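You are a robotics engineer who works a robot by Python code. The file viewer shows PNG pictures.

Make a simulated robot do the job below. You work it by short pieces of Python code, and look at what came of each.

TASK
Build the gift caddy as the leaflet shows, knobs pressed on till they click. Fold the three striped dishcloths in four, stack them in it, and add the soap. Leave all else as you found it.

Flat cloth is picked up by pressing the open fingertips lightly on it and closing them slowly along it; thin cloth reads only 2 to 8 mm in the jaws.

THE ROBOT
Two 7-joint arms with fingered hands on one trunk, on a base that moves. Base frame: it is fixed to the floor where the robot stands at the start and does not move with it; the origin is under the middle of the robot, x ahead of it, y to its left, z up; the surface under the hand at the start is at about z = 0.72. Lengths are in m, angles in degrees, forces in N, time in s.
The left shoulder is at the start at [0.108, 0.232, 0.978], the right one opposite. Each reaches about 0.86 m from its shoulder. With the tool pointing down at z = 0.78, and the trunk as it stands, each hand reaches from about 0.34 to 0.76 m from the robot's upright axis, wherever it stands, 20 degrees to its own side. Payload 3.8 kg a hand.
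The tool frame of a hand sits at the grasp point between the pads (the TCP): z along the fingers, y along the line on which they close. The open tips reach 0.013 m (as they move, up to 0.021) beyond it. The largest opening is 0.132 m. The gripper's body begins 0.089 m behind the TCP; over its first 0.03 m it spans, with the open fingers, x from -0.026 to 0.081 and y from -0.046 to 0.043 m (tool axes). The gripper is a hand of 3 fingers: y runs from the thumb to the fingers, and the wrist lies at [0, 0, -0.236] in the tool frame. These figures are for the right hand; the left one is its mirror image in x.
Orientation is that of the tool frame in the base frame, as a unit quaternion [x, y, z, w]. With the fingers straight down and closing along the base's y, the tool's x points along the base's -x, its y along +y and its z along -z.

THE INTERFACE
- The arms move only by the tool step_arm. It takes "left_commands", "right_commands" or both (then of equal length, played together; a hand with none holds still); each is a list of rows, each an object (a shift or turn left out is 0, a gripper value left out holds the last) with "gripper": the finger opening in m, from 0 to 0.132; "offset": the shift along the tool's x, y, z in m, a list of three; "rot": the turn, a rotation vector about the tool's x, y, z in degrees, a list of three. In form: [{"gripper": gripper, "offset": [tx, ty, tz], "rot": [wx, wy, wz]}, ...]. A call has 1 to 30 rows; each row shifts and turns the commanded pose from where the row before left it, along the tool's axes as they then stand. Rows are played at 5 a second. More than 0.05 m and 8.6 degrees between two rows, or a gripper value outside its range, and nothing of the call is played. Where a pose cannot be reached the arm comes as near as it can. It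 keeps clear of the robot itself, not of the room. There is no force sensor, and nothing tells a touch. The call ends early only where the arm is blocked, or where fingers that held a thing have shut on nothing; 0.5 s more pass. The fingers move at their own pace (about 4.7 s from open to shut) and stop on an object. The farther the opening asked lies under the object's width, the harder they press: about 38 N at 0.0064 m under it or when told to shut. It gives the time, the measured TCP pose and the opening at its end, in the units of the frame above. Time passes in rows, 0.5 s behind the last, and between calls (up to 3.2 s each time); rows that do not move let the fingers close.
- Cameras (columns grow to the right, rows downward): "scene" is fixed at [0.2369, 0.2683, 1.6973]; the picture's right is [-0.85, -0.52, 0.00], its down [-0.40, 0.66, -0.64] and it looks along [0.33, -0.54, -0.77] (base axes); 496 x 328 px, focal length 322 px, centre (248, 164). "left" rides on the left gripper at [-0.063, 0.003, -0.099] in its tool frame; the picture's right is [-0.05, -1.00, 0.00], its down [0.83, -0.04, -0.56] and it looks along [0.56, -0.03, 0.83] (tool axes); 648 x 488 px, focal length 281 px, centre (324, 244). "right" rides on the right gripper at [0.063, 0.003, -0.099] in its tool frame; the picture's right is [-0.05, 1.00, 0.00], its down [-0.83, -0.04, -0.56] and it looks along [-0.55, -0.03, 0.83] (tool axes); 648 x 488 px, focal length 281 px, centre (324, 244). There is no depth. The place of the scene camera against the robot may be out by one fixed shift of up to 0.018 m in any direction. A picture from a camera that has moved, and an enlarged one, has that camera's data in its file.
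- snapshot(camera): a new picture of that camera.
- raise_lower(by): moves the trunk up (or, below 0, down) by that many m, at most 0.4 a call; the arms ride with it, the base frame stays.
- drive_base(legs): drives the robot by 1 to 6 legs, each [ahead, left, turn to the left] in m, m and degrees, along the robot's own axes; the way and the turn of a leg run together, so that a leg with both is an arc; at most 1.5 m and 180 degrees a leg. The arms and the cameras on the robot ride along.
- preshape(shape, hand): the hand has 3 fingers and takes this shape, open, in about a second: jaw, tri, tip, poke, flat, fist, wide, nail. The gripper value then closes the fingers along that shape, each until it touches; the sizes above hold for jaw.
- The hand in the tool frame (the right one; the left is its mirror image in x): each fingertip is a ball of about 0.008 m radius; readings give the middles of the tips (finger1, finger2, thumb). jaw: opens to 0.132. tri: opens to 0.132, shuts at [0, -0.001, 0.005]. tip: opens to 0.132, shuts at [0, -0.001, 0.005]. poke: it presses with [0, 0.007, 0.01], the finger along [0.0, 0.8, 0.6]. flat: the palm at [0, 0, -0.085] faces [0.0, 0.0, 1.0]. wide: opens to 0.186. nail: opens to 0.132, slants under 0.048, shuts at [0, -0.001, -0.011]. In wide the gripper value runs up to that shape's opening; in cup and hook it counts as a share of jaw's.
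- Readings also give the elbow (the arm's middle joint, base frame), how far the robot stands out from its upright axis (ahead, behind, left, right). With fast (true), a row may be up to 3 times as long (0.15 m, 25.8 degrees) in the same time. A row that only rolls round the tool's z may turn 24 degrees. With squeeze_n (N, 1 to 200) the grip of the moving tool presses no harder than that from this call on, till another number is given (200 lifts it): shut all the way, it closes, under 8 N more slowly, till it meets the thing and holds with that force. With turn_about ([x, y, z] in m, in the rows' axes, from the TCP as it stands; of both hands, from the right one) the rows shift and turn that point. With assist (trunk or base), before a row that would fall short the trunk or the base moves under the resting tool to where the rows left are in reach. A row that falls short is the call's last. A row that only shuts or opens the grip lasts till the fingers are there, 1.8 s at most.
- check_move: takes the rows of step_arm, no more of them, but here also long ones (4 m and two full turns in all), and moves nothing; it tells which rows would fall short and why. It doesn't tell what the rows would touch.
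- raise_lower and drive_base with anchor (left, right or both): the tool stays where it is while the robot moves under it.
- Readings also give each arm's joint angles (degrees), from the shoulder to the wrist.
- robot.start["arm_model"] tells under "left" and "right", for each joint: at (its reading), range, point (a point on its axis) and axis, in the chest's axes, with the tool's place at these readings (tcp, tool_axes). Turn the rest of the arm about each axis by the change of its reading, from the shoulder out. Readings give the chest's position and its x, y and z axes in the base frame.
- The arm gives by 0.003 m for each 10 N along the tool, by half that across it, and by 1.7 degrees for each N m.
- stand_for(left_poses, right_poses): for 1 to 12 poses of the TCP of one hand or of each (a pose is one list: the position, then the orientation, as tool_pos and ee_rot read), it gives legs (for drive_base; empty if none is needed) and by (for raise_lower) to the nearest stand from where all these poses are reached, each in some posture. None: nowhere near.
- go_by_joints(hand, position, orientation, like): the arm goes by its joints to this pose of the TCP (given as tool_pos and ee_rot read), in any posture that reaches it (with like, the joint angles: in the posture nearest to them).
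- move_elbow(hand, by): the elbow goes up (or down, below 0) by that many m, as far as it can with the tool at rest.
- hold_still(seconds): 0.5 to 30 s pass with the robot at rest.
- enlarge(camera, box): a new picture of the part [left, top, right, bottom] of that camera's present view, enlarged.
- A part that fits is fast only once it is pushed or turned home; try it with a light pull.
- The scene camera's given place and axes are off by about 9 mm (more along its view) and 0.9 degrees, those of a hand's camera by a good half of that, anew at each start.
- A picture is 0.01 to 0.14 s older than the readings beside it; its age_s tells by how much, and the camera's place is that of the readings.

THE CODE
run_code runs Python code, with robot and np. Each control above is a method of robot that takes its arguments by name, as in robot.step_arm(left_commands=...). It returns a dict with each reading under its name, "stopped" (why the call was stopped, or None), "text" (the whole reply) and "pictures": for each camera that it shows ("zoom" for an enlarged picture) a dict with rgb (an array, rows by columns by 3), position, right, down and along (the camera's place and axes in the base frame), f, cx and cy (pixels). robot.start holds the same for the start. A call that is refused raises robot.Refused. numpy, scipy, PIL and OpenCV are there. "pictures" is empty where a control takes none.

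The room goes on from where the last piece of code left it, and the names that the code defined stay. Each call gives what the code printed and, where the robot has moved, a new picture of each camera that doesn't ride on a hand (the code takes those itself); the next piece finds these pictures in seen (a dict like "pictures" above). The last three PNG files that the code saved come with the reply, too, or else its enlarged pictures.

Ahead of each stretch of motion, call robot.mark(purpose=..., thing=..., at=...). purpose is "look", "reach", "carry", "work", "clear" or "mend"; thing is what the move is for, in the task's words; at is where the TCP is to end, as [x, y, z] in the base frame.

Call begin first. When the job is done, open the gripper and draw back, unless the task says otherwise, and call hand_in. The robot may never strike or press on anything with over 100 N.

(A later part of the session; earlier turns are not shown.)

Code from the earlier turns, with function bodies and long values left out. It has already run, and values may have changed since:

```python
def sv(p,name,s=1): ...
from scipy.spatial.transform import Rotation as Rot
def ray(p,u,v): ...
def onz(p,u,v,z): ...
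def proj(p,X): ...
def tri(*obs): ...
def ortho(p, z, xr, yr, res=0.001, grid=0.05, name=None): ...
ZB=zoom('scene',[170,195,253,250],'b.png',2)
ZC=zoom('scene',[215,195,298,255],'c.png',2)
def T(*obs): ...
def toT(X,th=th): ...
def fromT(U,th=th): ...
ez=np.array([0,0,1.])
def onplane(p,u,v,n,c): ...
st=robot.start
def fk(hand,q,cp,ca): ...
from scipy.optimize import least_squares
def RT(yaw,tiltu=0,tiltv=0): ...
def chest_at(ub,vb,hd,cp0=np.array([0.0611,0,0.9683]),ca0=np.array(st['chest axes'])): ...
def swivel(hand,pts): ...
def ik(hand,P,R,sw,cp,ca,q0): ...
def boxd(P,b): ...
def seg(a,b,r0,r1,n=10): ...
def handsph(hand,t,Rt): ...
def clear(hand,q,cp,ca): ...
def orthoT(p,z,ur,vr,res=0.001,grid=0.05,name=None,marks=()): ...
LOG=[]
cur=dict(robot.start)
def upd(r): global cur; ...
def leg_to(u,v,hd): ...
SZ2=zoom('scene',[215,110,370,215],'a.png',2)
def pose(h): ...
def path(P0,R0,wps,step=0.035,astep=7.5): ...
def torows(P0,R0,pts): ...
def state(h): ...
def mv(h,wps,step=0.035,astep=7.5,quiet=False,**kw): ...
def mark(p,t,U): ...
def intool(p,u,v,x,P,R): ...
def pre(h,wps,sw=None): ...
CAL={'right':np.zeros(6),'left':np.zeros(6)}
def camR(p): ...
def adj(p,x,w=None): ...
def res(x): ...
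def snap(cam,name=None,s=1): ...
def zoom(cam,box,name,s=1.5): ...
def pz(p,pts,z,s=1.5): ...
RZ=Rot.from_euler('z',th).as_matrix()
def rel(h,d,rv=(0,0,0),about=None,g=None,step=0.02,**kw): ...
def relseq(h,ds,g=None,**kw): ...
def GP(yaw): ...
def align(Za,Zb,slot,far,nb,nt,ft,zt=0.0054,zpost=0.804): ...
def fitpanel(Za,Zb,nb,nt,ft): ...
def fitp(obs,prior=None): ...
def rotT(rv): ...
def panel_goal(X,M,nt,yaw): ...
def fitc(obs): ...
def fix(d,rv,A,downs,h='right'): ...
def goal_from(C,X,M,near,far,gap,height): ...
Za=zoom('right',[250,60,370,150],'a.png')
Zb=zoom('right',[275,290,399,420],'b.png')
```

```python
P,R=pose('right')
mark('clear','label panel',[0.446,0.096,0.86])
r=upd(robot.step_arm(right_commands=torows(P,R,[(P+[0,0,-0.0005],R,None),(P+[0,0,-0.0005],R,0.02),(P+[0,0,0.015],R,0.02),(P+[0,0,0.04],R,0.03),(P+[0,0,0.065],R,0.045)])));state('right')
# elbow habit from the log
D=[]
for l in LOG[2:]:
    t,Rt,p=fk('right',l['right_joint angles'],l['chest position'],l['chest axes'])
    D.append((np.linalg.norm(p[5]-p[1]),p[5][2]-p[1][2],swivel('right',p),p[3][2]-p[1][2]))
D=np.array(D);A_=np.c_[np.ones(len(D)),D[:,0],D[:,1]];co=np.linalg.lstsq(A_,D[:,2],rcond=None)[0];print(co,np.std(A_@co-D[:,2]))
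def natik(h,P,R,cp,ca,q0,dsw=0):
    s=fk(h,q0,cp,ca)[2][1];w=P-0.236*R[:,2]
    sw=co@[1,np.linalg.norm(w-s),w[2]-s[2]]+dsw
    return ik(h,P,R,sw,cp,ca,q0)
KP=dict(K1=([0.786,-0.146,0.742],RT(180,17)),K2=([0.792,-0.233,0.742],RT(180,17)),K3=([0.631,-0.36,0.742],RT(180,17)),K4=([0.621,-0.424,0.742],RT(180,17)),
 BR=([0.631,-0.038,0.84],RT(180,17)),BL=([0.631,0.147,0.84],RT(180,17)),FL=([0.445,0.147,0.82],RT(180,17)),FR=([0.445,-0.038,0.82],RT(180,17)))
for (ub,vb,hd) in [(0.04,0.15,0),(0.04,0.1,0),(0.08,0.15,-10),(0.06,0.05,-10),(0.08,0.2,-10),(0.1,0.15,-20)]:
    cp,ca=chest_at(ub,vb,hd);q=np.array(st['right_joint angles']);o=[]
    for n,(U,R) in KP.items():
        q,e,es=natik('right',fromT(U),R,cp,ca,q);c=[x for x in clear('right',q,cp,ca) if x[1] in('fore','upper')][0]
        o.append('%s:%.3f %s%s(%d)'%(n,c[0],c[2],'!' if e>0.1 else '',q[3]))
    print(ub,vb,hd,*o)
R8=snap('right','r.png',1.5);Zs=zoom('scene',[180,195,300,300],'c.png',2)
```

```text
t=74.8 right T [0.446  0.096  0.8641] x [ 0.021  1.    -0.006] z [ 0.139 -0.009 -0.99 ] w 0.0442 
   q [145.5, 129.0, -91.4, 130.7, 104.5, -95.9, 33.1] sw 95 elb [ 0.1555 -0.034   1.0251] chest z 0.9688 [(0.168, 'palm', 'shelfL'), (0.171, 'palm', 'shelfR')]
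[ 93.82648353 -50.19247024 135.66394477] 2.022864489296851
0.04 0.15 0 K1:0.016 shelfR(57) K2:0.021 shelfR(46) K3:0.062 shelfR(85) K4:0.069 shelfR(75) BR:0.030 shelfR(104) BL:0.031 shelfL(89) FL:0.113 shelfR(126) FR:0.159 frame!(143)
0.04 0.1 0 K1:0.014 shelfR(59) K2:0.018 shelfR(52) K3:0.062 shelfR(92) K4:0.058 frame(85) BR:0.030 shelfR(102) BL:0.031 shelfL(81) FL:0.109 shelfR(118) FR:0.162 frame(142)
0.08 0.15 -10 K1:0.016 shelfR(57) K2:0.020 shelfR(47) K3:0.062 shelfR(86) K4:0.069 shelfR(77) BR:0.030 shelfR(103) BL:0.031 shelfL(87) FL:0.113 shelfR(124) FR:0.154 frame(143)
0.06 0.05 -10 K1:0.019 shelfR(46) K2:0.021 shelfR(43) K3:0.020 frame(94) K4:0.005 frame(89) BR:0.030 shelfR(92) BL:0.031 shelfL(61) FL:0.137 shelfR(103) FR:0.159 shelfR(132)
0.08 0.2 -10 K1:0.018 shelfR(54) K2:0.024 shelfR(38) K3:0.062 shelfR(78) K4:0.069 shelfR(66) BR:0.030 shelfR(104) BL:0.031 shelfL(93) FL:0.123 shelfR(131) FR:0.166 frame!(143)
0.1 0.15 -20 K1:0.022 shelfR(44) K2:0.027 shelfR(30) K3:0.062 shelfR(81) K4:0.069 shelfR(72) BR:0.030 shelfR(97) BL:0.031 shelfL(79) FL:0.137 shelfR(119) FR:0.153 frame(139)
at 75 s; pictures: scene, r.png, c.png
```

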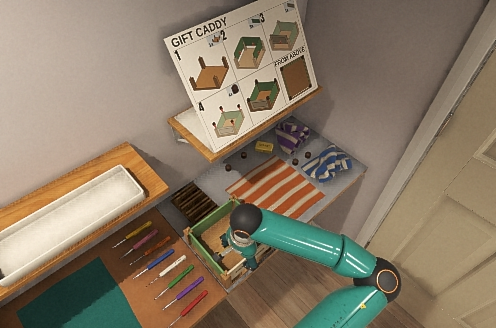

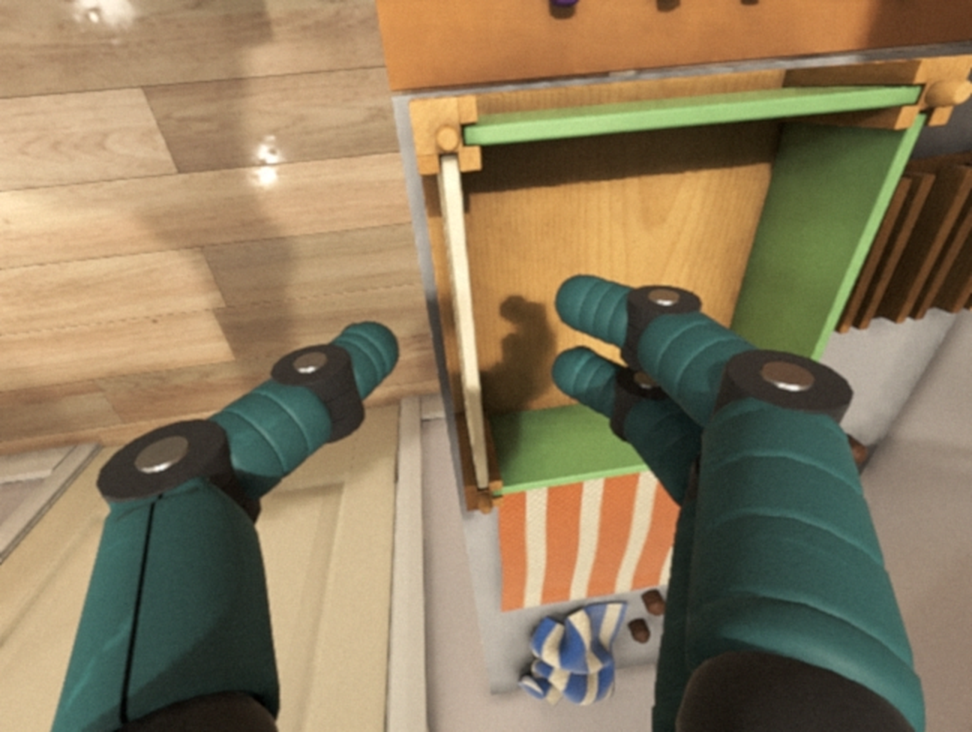

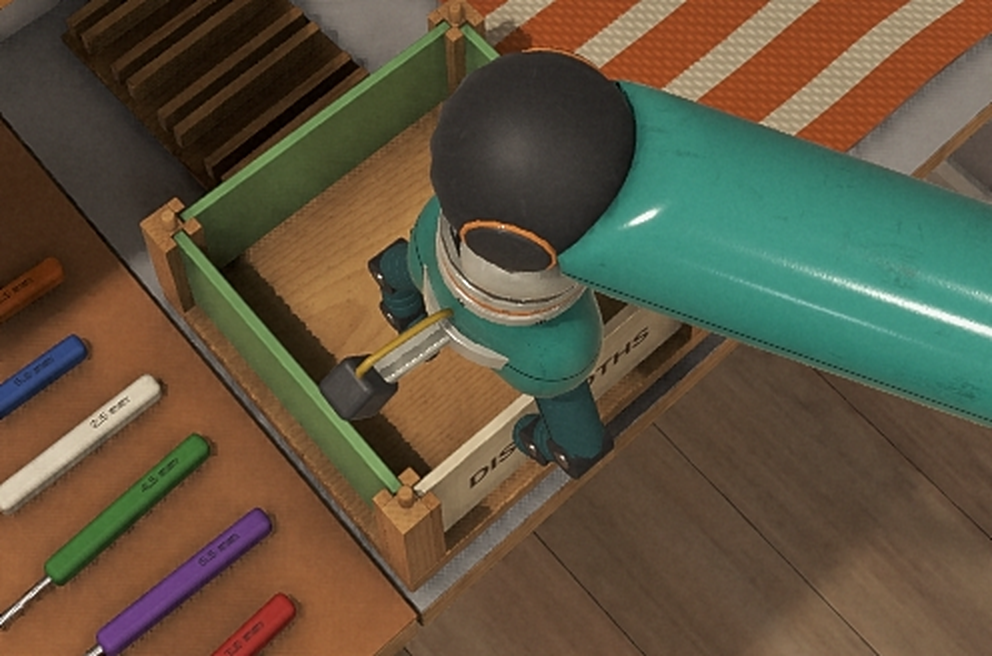

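```python
mark('reach','knob',[0.41,-0.29,0.864])
lg=leg_to(0.05,0.13,0);print(lg)
r=upd(robot.drive_base(legs=[lg],anchor='left'));print(toT(list(cur['robot x, y, heading'][:2])+[0]),cur['robot x, y, heading']);state('left');state('right')
R20=snap('right','r.png',1.5);Zs=zoom('scene',[180,120,370,300],'c.png',2)
```

```text
[-0.03836642889392185, -0.38685657894142605, 0.3000000000000007]
[0.0417 0.1298 0.    ] [0.0763, 0.113, -16.0]
t=83.1 left T [0.5081 0.6333 0.9252] x [-1.    -0.006  0.006] z [-0.006 -0.001 -1.   ] w 0.1319 
   q [124.6, 108.2, -70.3, 89.1, -75.3, 108.7, -76.9] sw 94 elb [0.23   0.6675 1.0601] chest z 0.9684 [(0.029, 'cam', 'shelfL'), (0.057, 'cam', 'tray')]
t=83.1 right T [ 0.4101 -0.2857  0.8639] x [ 0.011  1.    -0.004] z [ 0.139 -0.005 -0.99 ] w 0.0445 
   q [145.5, 129.0, -91.4, 130.7, 104.5, -95.9, 33.1] sw 95 elb [ 0.1209 -0.4196  1.0238] chest z 0.9684 [(0.088, 'upper', 'wallR'), (0.094, 'fore', 'wallR')]
at 83 s; pictures: scene, r.png, c.png
```

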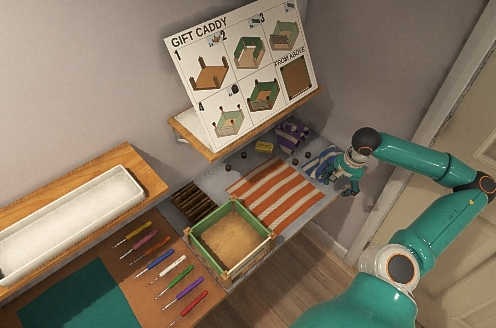

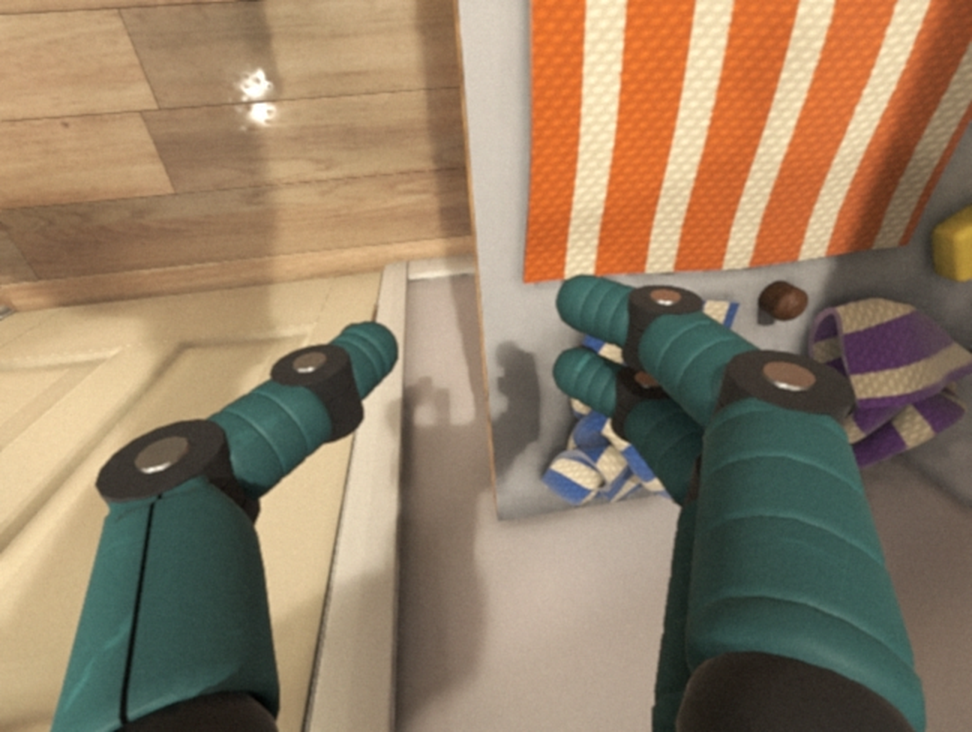

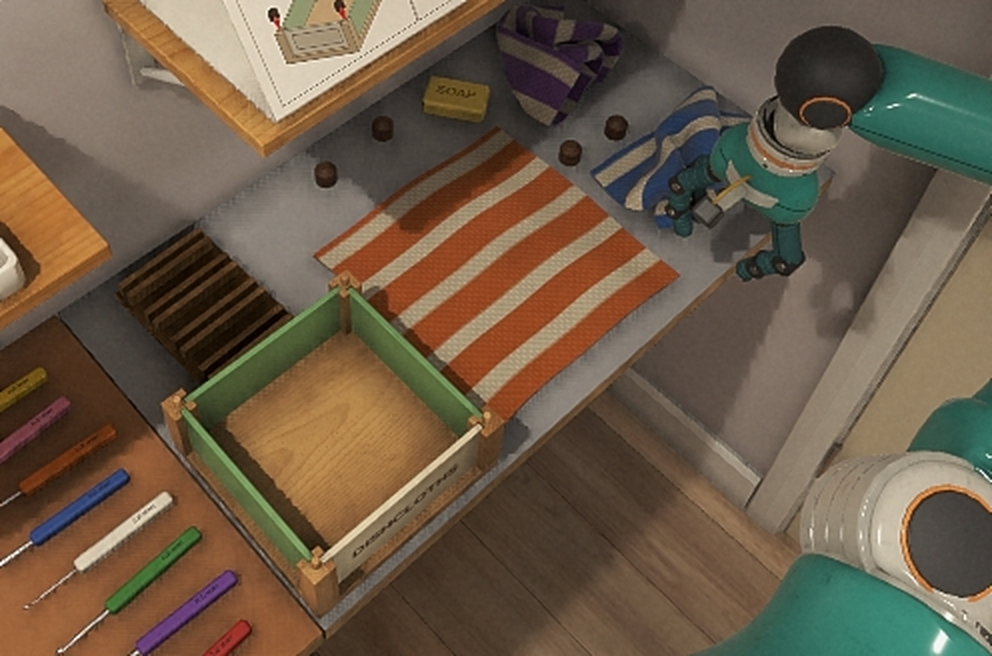

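```python
P,R=pose('right');Wb=toT(P-0.236*R[:,2])
SO=[(ZB,206,418,[0.6305,0.147,0.8135]),(ZB,752,14,[0.6305,-0.0383,0.8135]),(ZC,668,428,[0.445,-0.0385,0.8135]),(Zs,319,554,[0.445,0.147,0.8135]),
 (SZ2,76,498,[0.7186,-0.0653,0.729]),(SZ2,390,281,[0.7172,-0.3272,0.729]),(SZ2,702,535,[0.454,-0.3238,0.729]),(Zs,829,78,Wb)]
f=lambda x:np.r_[np.concatenate([(proj(adj(p,x),fromT(U))-np.array([u,v])/2)/p['f']/0.001 for p,u,v,U in SO]),x[:3]/0.009,x[3:]/0.012]
s=least_squares(f,np.zeros(6),x_scale=0.01);print(s.x.round(4),s.fun.round(1));CAL['scene']=s.x.copy()
Zk=zoom('scene',[270,135,353,190],'a.png',1.5);Zk2=zoom('right',[480,170,561,231],'b.png')
for k,(u,v) in enumerate([(95,360),(192,283),(514,325),(592,281)]): print('knob',toT(onz(adj(SZ2,CAL['scene']),u/2,v/2,0.738)))
print(toT(onz(R20,783/1.5,300/1.5,0.738)),pz(R20,[(525,283),(910,243)],0.729),pz(R20,[(498,519),(460,20)],0.725))
```

```text
[-0.0036  0.0063 -0.0072  0.0072 -0.0023 -0.007 ] [ 1.  -3.   2.2 -1.3  2.7 -2.1 -1.9  4.5 -2.2  0.8 -0.9 -0.3  0.9  0.3
 -1.8  0.7 -0.4  0.7 -0.8  0.6 -0.2 -0.6]
knob [ 0.7857 -0.1391  0.738 ]
knob [ 0.7936 -0.2259  0.738 ]
knob [ 0.6328 -0.3535  0.738 ]
knob [ 0.6249 -0.418   0.738 ]
[ 0.6273 -0.354   0.738 ] [[ 0.45378 -0.32451]
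 [ 0.71664 -0.32787]] [[ 0.42688 -0.55281]
 [ 0.42643 -0.1975 ]]
at 83 s; pictures: a.png, b.png
```

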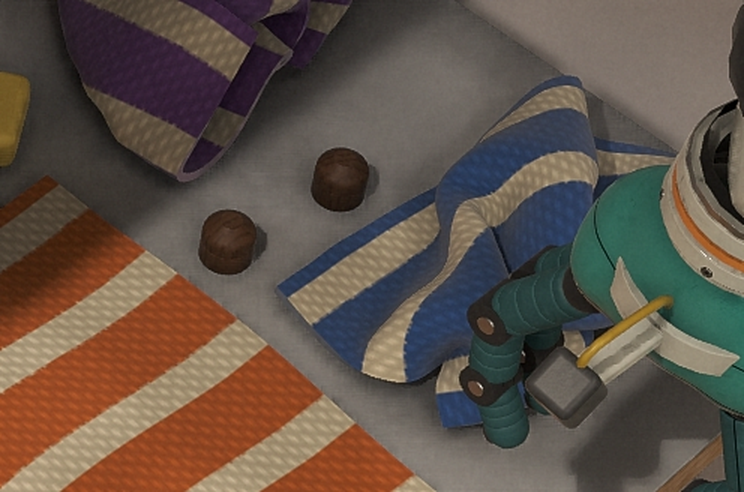

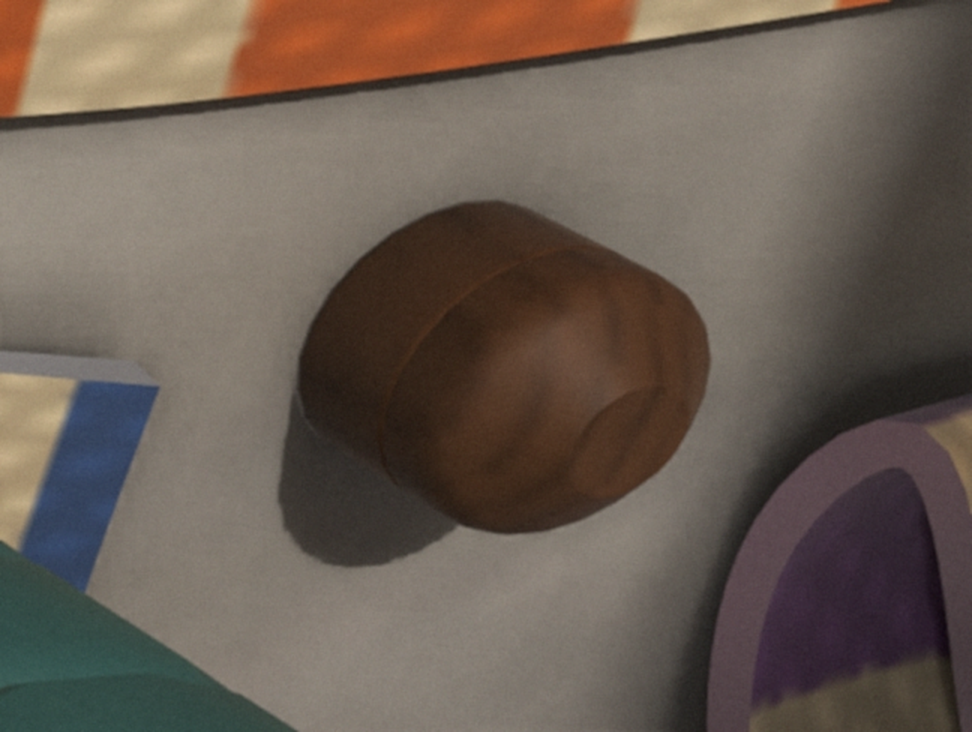

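```python
from scipy.spatial import ConvexHull
ang=np.linspace(0,2*np.pi,72,endpoint=False)
def ring(r,z): return np.c_[r*np.cos(ang),r*np.sin(ang),np.full(72,z)]
def sdist(uv,pts):
    h=ConvexHull(uv);return (np.array(pts)@h.equations[:,:2].T+h.equations[:,2]).max(1)
def kmodel(Rk,h1,h2,rt): return np.r_[ring(Rk,0),ring(Rk,h1),ring((Rk+rt)/2+0.0012,(h1+h2)/2+0.0006),ring(rt,h2)]
sil=[(300,365),(322,302),(372,249),(430,215),(490,200),(540,215),(620,255),(685,290),(709,345),(700,405),(665,467),(600,510),(515,533),(460,522),(400,485),(330,440),(302,405)]
top=[(575,470),(590,425),(650,388),(600,498)];line=[(380,440),(400,380),(450,305),(520,262),(570,248)]
def f(x):
    c=fromT([x[0],x[1],0.725]);pr=lambda m:proj(Zk2,m+c)*1.5
    return np.r_[sdist(pr(kmodel(*x[2:6])),sil),sdist(pr(ring(x[5],x[4])),top),sdist(pr(ring(x[2],x[6])),line)]
s=least_squares(f,[0.628,-0.354,0.0125,0.02,0.027,0.005,0.011],x_scale=0.01);print(s.x.round(4),s.fun.round(1));KN=s.x[2:6].copy()
```

```text
[ 0.6319 -0.3575  0.0119  0.0146  0.0229  0.0048  0.0106] [-0.5  2.4  0.1 -1.8 -0.5 -1.7 -0.9  3.7  2.8 -5.5 -0.7 -3.7  5.9 -0.
 -1.1 -1.7 -0.6 -2.7  0.1  0.9  3.3  2.5 -3.7  1.9 -0.3  0. ]
at 83 s; pictures: none, as the robot has not moved
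```

```python
mark('reach','knob',[0.632,-0.3575,0.742])
W=[([0.51,-0.335,0.835],RT(150,6),0.042),([0.597,-0.3575,0.776],RT(180,6),0.042)]
pre('right',W+[([0.632,-0.3575,0.742],RT(180,6),0.042)],sw=80)
r=mv('right',W)
R21=snap('right','r.png',1.5);Zk=zoom('right',[245,170,407,292],'a.png')
```

```text
worst (0.019, 'wrist', 'shelfR', array([ 0.6145, -0.3575,  0.759 ])) end q [100.  92. -69.  78.  97. -79. -79.]
t=86.2 right T [ 0.5968 -0.3579  0.7758] x [-0.995  0.002 -0.099] z [ 0.099 -0.    -0.995] w 0.0423 
   q [133.9, 99.2, -107.3, 86.4, 104.8, -74.6, -78.0] sw 72 elb [ 0.2787 -0.3896  1.0539] chest z 0.9681 [(0.02, 'wrist', 'shelfR'), (0.026, 'fore', 'shelfR')]
at 86 s; pictures: scene, r.png, a.png
```

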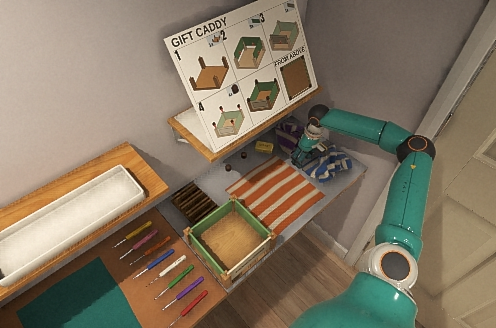

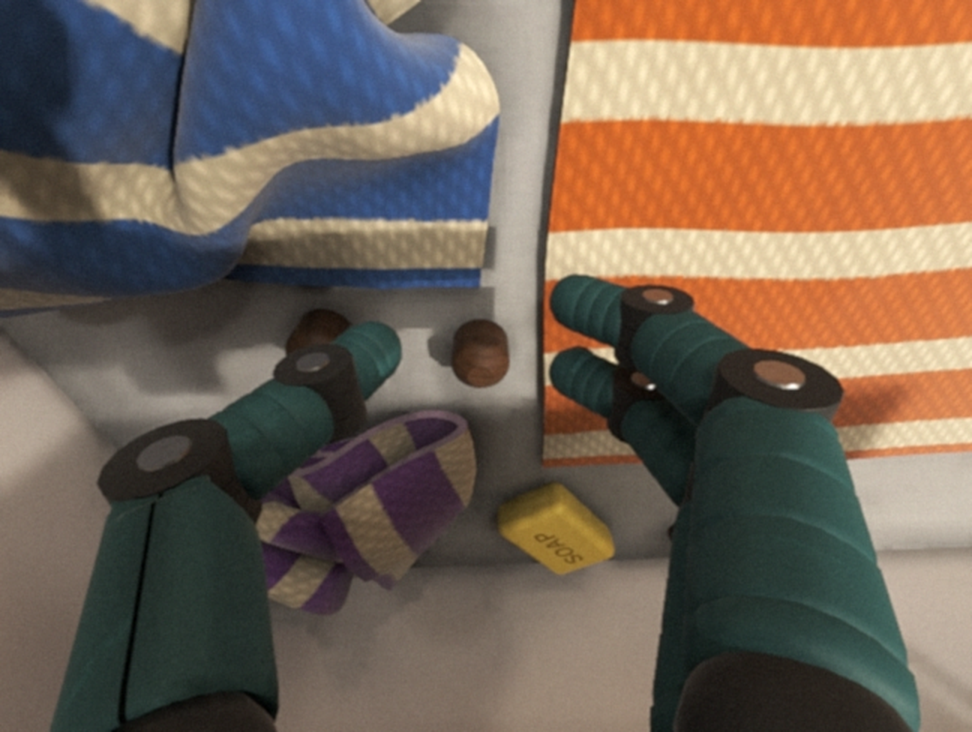

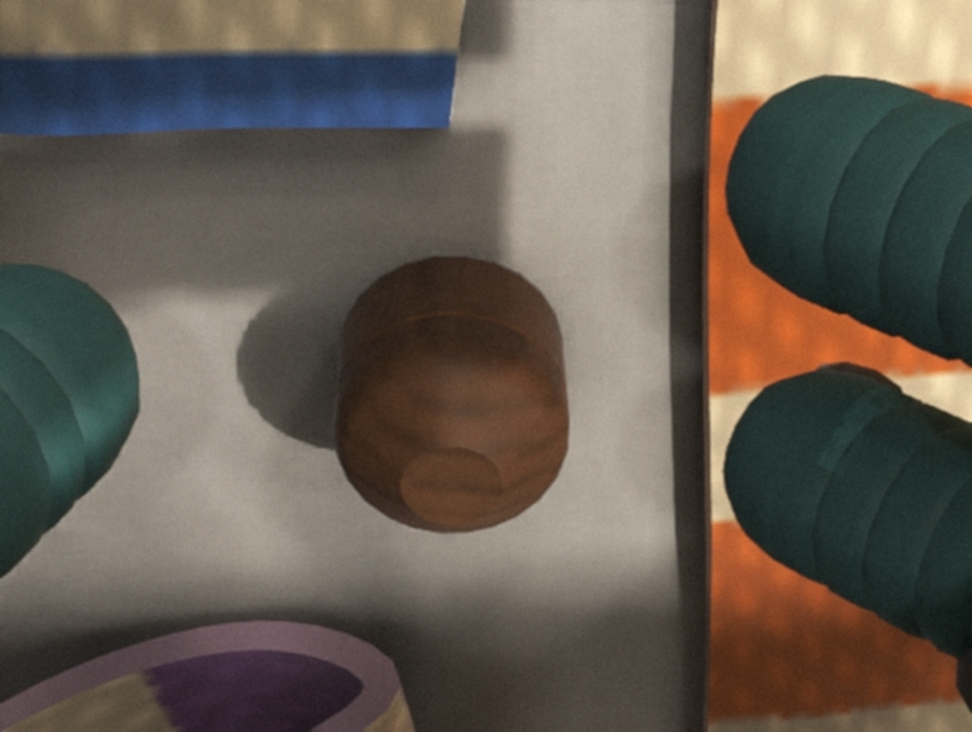

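```python
sil2=[(452,256),(400,267),(355,305),(339,360),(335,425),(350,480),(395,520),(452,533),(510,521),(555,478),(569,420),(563,345),(540,290),(500,265)];top2=[(400,485),(452,448),(504,480),(420,458),(485,456)]
def f(x):
    c=fromT(x[:3]);o=[]
    for p,sl,tp in((Zk2,sil,top),(Zk,sil2,top2)):
        pr=lambda m:proj(p,m+c)*1.5
        o+=[sdist(pr(kmodel(*x[3:7])),sl),sdist(pr(ring(x[6],x[5])),tp)]
    return np.concatenate(o)
s=least_squares(f,np.r_[0.632,-0.357,0.725,KN],x_scale=0.01);print(s.x.round(4),s.fun.round(1))
def fitk(p,sl,tp=None,c0=None,zfix=None):
    def f(x):
        pr=lambda m:proj(p,m+fromT(x))*1.5
        return np.r_[sdist(pr(kmodel(*KN)),sl),sdist(pr(ring(KN[3],KN[2])),tp) if tp else [],[(x[2]-zfix)/0.0005] if zfix else []]
    s=least_squares(f,c0,x_scale=0.01);print('knob',s.x.round(4),'rms %.1f'%np.sqrt(np.mean(s.fun**2)));return s.x
fitk(Zk,sil2,top2,[0.632,-0.357,0.725]);fitk(Zk,sil2,top2,[0.632,-0.357,0.725],0.725)
```

```text
[ 0.6325 -0.3585  0.7234  0.0123  0.0133  0.0229  0.0054] [-11.9  -6.2  -6.2  -5.7  -1.1   0.8   1.7  16.6  12.    6.1   3.4   1.3
   3.3  -2.4 -11.6 -11.9 -13.2 -20.6 -11.7  -4.6  -4.4  18.1  18.5  13.8
   7.4   6.1   1.4 -11.3 -18.4 -17.5 -10.2  -6.8  -4.6   9.6  14.7   9.4
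  15.7   0.5  15.   11.4]
knob [ 0.6291 -0.3589  0.7246] rms 1.5
knob [ 0.6291 -0.3589  0.7247] rms 1.5
at 86 s; pictures: none, as the robot has not moved
```

```python
W=[([0.615,-0.3605,0.758],RT(180,6),0.04,0.02),([0.6286,-0.3605,0.7415],RT(180,6),0.04,0.012),([0.6286,-0.3605,0.7415],RT(180,6),0.0)]
r=mv('right',W,squeeze_n=35);print(cur['right_fingertips'])
Zk=zoom('right',[245,150,407,272],'a.png')
```

```text
t=90.1 right T [ 0.6288 -0.3604  0.7426] x [-0.994 -0.005 -0.113] z [ 0.113  0.002 -0.994] w 0.0104 
   q [128.2, 93.0, -107.2, 78.6, 107.2, -69.0, -81.4] sw 67 elb [ 0.3111 -0.376   1.0439] chest z 0.9681 [(0.028, 'wrist', 'shelfR'), (0.033, 'fore', 'shelfR')]
[[0.0122, -0.0035, 0.0003], [-0.0119, 0.0184, 0.0061], [-0.0003, -0.0133, 0.0021]]
at 90 s; pictures: scene, a.png
```

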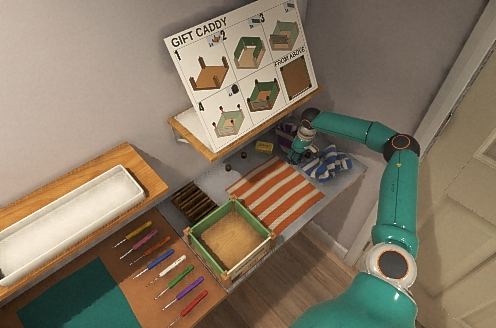

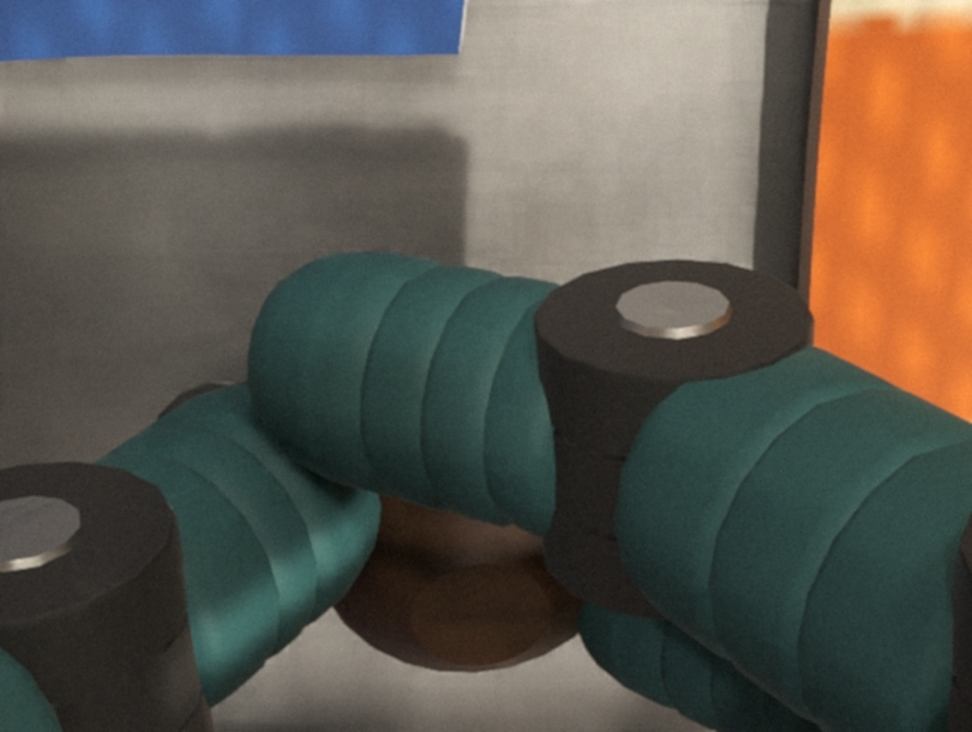

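```python
mark('mend','knob',[0.635,-0.36,0.742])
r=upd(robot.step_arm(right_commands=[dict(gripper=0.04)]));print(cur['right_fingertips'])
R22=snap('right','r.png',1.5);Zk=zoom('right',[245,170,407,292],'a.png')
```

```text
[[0.0121, 0.0272, 0.0046], [-0.0114, 0.0287, 0.0052], [-0.0004, -0.0283, 0.004]]
at 91 s; pictures: scene, r.png, a.png
```

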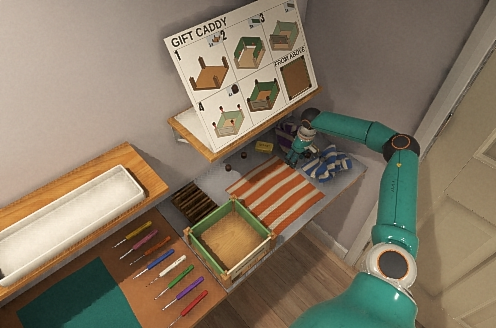

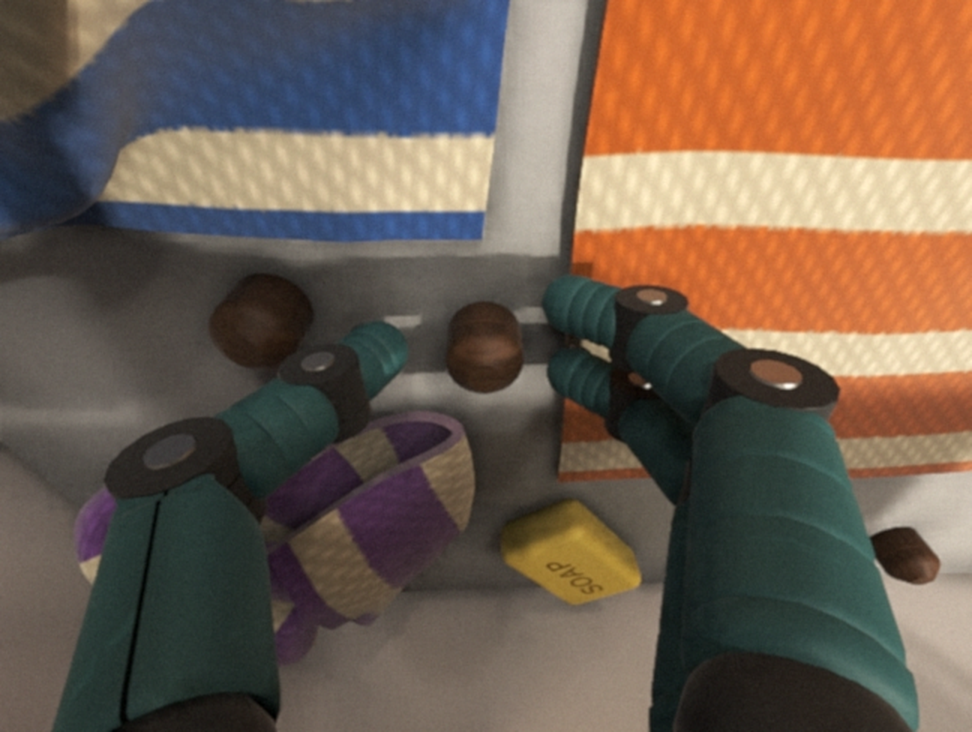

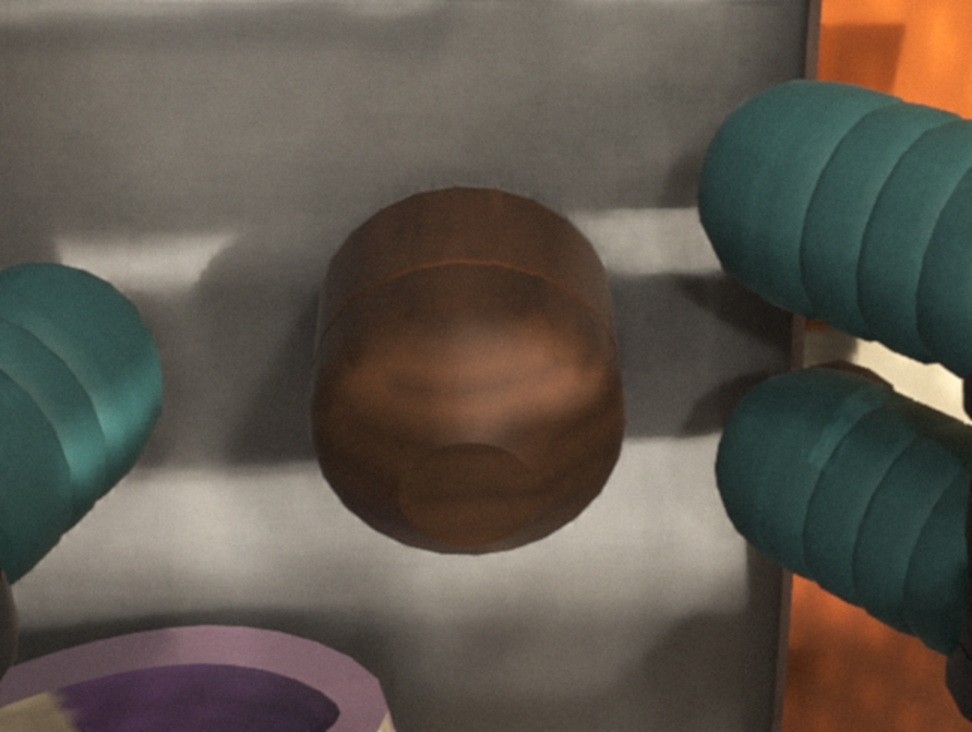

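```python
K3=fitk(Zk,[(465,186),(400,198),(340,245),(318,320),(311,410),(330,485),(390,538),(465,555),(545,538),(605,485),(625,415),(612,310),(590,240),(530,197)],[(398,490),(468,443),(538,488),(430,452),(508,452)],[0.632,-0.357,0.725],0.7246)
r=mv('right',[([0.622,-0.3605,0.755],RT(180,8),0.04),([0.606,-0.3605,0.774],RT(180,10),0.04)])
r=upd(robot.preshape(shape='tri',hand='right'));print(cur['right_fingertips'],cur['right_width'])
R22=snap('right','r.png',1.5)
```

```text
knob [ 0.6336 -0.3584  0.7245] rms 2.2
t=92.3 right T [ 0.6063 -0.3601  0.7737] x [-0.985  0.003 -0.175] z [ 0.175 -0.002 -0.985] w 0.0398 
   q [131.6, 100.8, -105.0, 88.4, 102.8, -70.1, -77.0] sw 72 elb [ 0.2716 -0.3937  1.0511] chest z 0.9681 [(0.029, 'wrist', 'shelfR'), (0.035, 'fore', 'shelfR')]
[[0.0117, 0.0724, 0.0053], [-0.0131, 0.073, 0.0056], [0.0002, -0.0735, 0.0044]] 0.1313
at 93 s; pictures: scene, r.png
```

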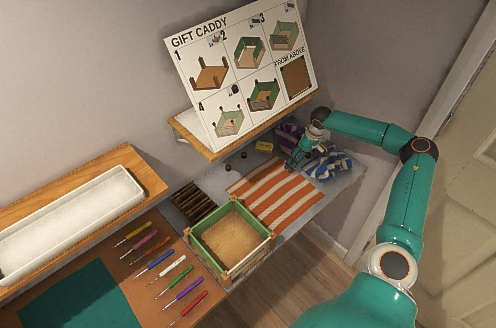

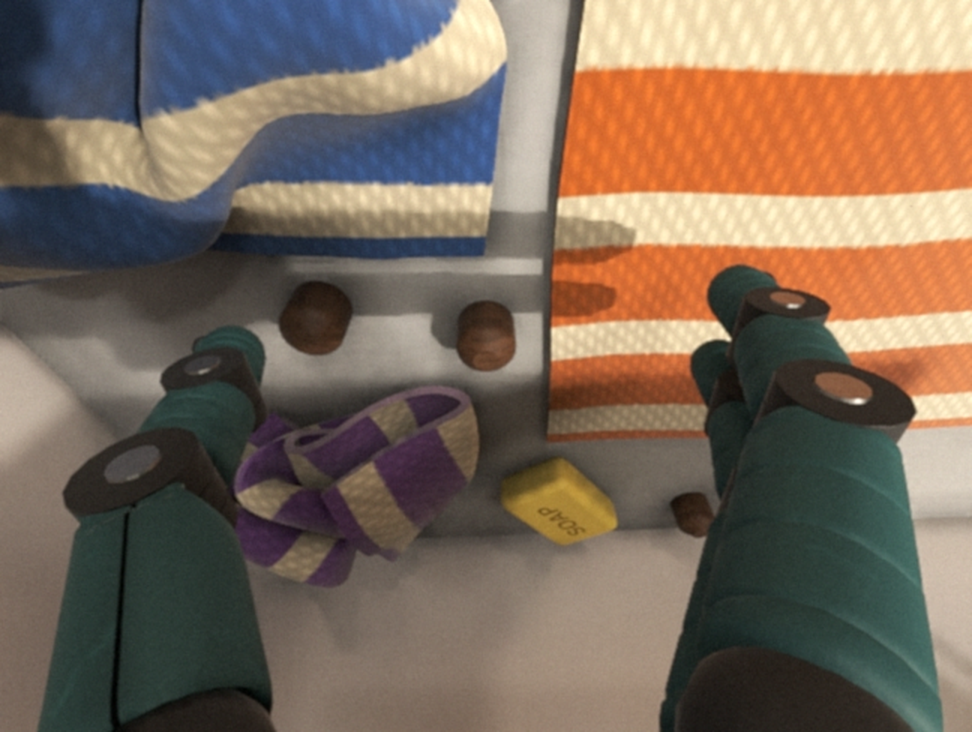

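```python
P,R=pose('right')
r=upd(robot.step_arm(right_commands=[dict(gripper=0.04),dict(gripper=0.04)]));print(cur['right_fingertips'],cur['right_width'],cur['time'])
R22=snap('right','r.png',1.5)
```

```text
[[0.0113, 0.0265, 0.0044], [-0.0123, 0.0246, 0.0051], [-0.0003, -0.0273, 0.0041]] 0.0378 95.4
at 95 s; pictures: scene, r.png
```

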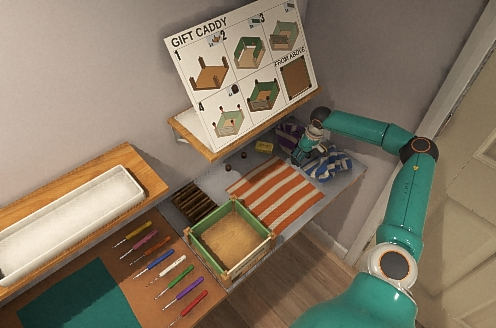

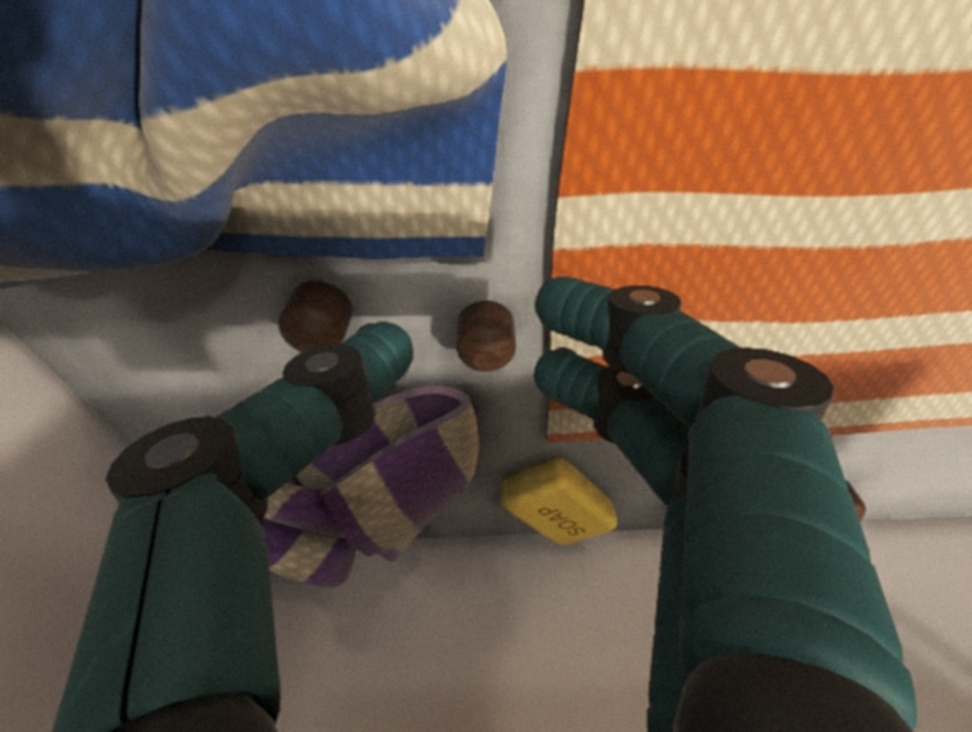

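```python
mark('reach','knob',[0.633,-0.36,0.742])
W=[([0.62,-0.360,0.757],RT(180,6),0.036,0.02),([0.6331,-0.360,0.7412],RT(180,5),0.032,0.012),([0.6331,-0.360,0.7412],RT(180,5),0.024),([0.6331,-0.360,0.7412],RT(180,5),0.016)]
r=mv('right',W,squeeze_n=20);print(cur['right_fingertips'])
Zk=zoom('right',[245,170,407,292],'a.png')
```

```text
t=97.8 right T [ 0.6331 -0.3601  0.7419] x [-0.995  0.002 -0.095] z [ 0.095 -0.001 -0.995] w 0.0168 
   q [128.8, 91.1, -108.8, 76.2, 108.5, -69.6, -82.0] sw 66 elb [ 0.3201 -0.3704  1.0449] chest z 0.9689 [(0.027, 'wrist', 'shelfR'), (0.032, 'fore', 'shelfR')]
[[0.0117, 0.0115, 0.0032], [-0.0122, 0.0153, 0.0052], [-0.0001, -0.0136, 0.0031]]
at 98 s; pictures: scene, a.png
```

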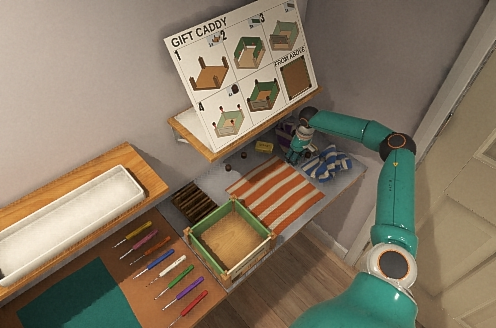

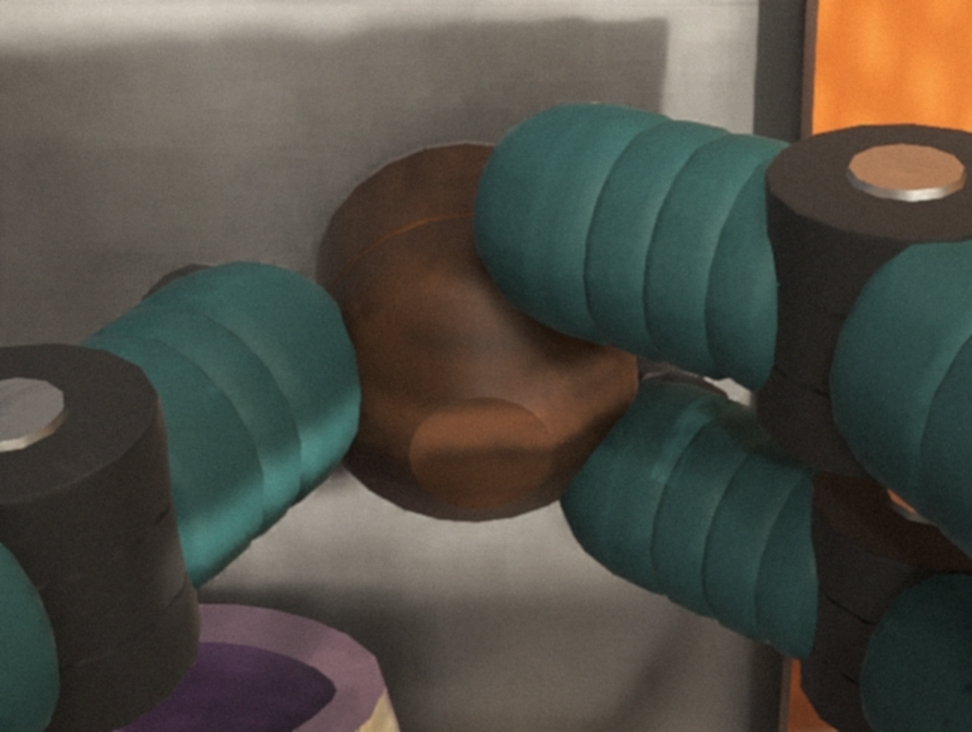

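```python
def fitkh(p,sl,tp,ln,tiltprior=None):
    """knob pose in hand; returns bottom centre and axis (tool frame)"""
    P,R=pose('right');a0=np.array([0,0,-1.]) if tiltprior is None else tiltprior
    def fr(x):
        a=a0+[x[3],x[4],0];a/=np.linalg.norm(a);e=np.cross([0,1,0],a);e/=np.linalg.norm(e);return np.stack([e,np.cross(a,e),a],1)
    def f(x):
        M=fr(x);pr=lambda m:proj(p,P+(x[:3]+m@M.T)@R.T)*1.5
        return np.r_[sdist(pr(kmodel(*KN)),sl),sdist(pr(ring(KN[3],KN[2])),tp),sdist(pr(ring(KN[0],0.0106)),ln) if ln else [],x[3:]/0.03]
    s=least_squares(f,[0,0,0.017,0,0],x_scale=0.01);a=fr(s.x)[:,2]
    print('bottom in tool',s.x[:3].round(4),'axis',a.round(3),'rms %.1f'%np.sqrt(np.mean(s.fun**2)),'world',toT(P+R@s.x[:3]),(RZ.T@R@a).round(3));return s.x[:3],a
P,R=pose('right')
kb,ka=fitkh(Zk,[(465,142),(410,156),(360,185),(328,228),(317,275),(350,470),(400,505),(470,521),(540,511),(638,370)],[(411,450),(430,414),(480,398),(530,410),(551,445),(440,495),(520,497)],[(370,245),(410,226),(465,216)],R.T@ez)
def knob_goal(kb,ka,U,yaw):
    # tool pose with knob upright, its bottom at U; tool x pointing along yaw
    R0=RT(yaw);a=R0@ka;Q=Rot.from_rotvec(np.cross(a,ez)/max(1e-9,np.linalg.norm(np.cross(a,ez)))*np.arccos(np.clip(a@ez,-1,1))).as_matrix()
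    R1=Q@R0;return toT(fromT(U)-R1@kb),R1
U1,R1_=knob_goal(kb,ka,[0.445,-0.0385,0.8135+0.012],165);print(U1)
W=[([0.628,-0.360,0.755],RT(180,6),None,0.015),([0.59,-0.34,0.785],RT(180,6),None),([0.52,-0.2,0.84],RT(175,6),None),(U1+[0,-0.03,0.012],R1_,None),(U1,R1_,None)]
pre('right',W)
mark('carry','knob',[0.445,-0.0385,0.821])
r=mv('right',W,step=0.04);print(cur['right_fingertips'])
R23=snap('right','r.png',1.5);Zk=zoom('right',[230,110,420,292],'a.png')
```

```text
bottom in tool [0.0007 0.0021 0.0168] axis [-0.075  0.038 -0.996] rms 1.7 world [ 0.634  -0.358   0.7251] [-0.02   0.039  0.999]
[ 0.4437 -0.041   0.8423]
  ik [ 0.562 -0.284  0.807] 0.01 5 [ 170.   99. -140.  103.  105.  -73.  -62.]
  ik [ 0.548 -0.256  0.818] 0.01 7 [ 170.  100. -136.  108.  104.  -76.  -55.]
  ik [ 0.534 -0.228  0.829] 0.01 9 [ 170.  100. -133.  113.  104.  -78.  -48.]
  ik [ 0.52 -0.2   0.84] 0.01 10 [ 170.   99. -129.  118.  105.  -80.  -41.]
  ik [ 0.5009 -0.1677  0.8436] 0.01 9 [ 170.   98. -127.  123.  106.  -79.  -32.]
  ik [ 0.4819 -0.1355  0.8472] 0.01 8 [ 170.   95. -124.  127.  108.  -79.  -23.]
  ik [ 0.4628 -0.1032  0.8507] 0.01 6 [ 170.   91. -122.  131.  110.  -77.  -13.]
  ik [ 0.4437 -0.071   0.8543] 0.0 3 [ 170.   87. -119.  134.  112.  -75.   -4.]
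worst (0.014, 'wrist', 'shelfR', array([ 0.609, -0.35 ,  0.77 ])) end q [ 165.   81. -115.  135.  111.  -72.    2.]
t=100.9 right T [ 0.4435 -0.0414  0.8428] x [-0.965  0.254 -0.065] z [ 0.072  0.017 -0.997] w 0.0165 
   q [147.7, 83.2, -93.3, 134.5, 109.1, -80.7, 4.2] sw 75 elb [ 0.3417 -0.3308  1.1059] chest z 0.9692 [(0.156, 'upper', 'frame'), (0.156, 'wrist', 'shelfR')]
[[0.0122, 0.0154, 0.005], [-0.0122, 0.0153, 0.0052], [-0.0002, -0.016, 0.0038]]
at 101 s; pictures: scene, r.png, a.png
```

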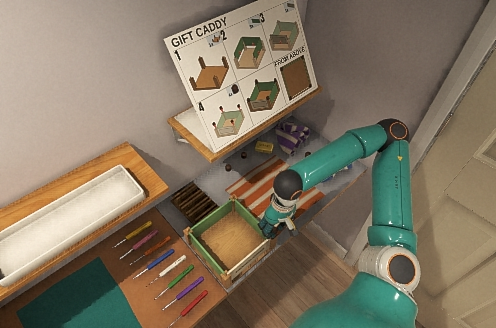

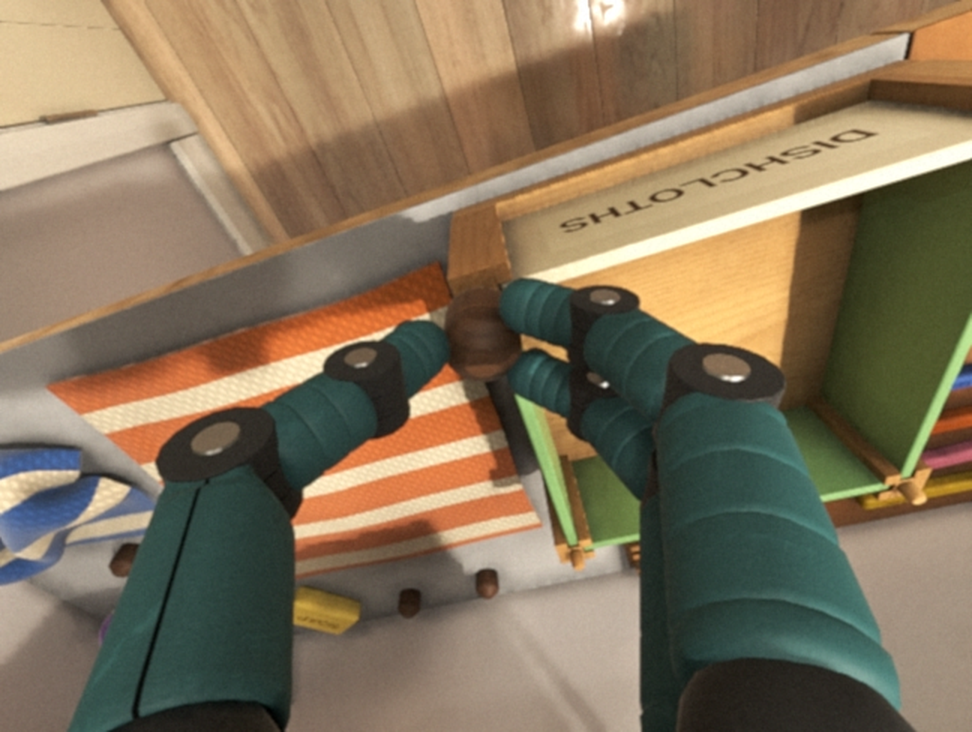

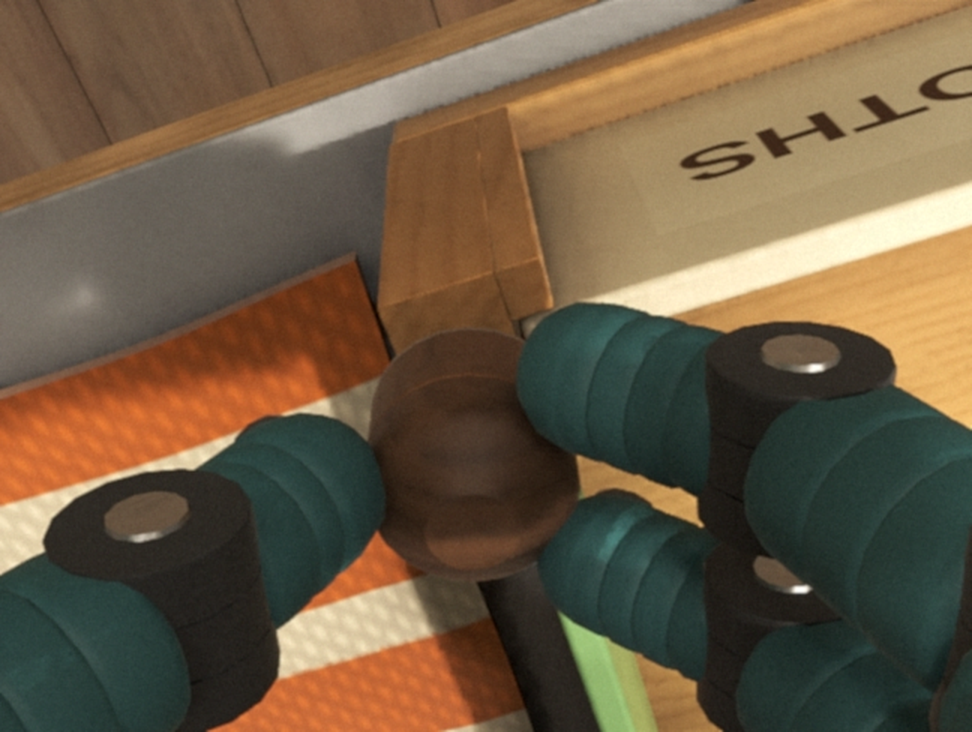

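```python
r=upd(robot.step_arm(right_commands=[dict(gripper=0.0125)],squeeze_n=30));state('right');print(cur['right_fingertips'])
R23=snap('right','r.png',1.5);Zk=zoom('right',[245,170,407,292],'a.png');Zp=zoom('right',[265,120,385,210],'b.png')
```

```text
t=101.8 right T [ 0.4436 -0.0415  0.8431] x [-0.964  0.256 -0.066] z [ 0.074  0.019 -0.997] w 0.0137 
   q [147.6, 83.4, -93.3, 134.4, 109.2, -80.7, 4.1] sw 75 elb [ 0.3422 -0.3318  1.1059] chest z 0.9692 [(0.155, 'upper', 'frame'), (0.155, 'wrist', 'shelfR')]
[[0.0115, 0.0114, 0.0048], [-0.0122, 0.0153, 0.0052], [0.0001, -0.0147, 0.003]]
at 102 s; pictures: scene, r.png, a.png, b.png
```

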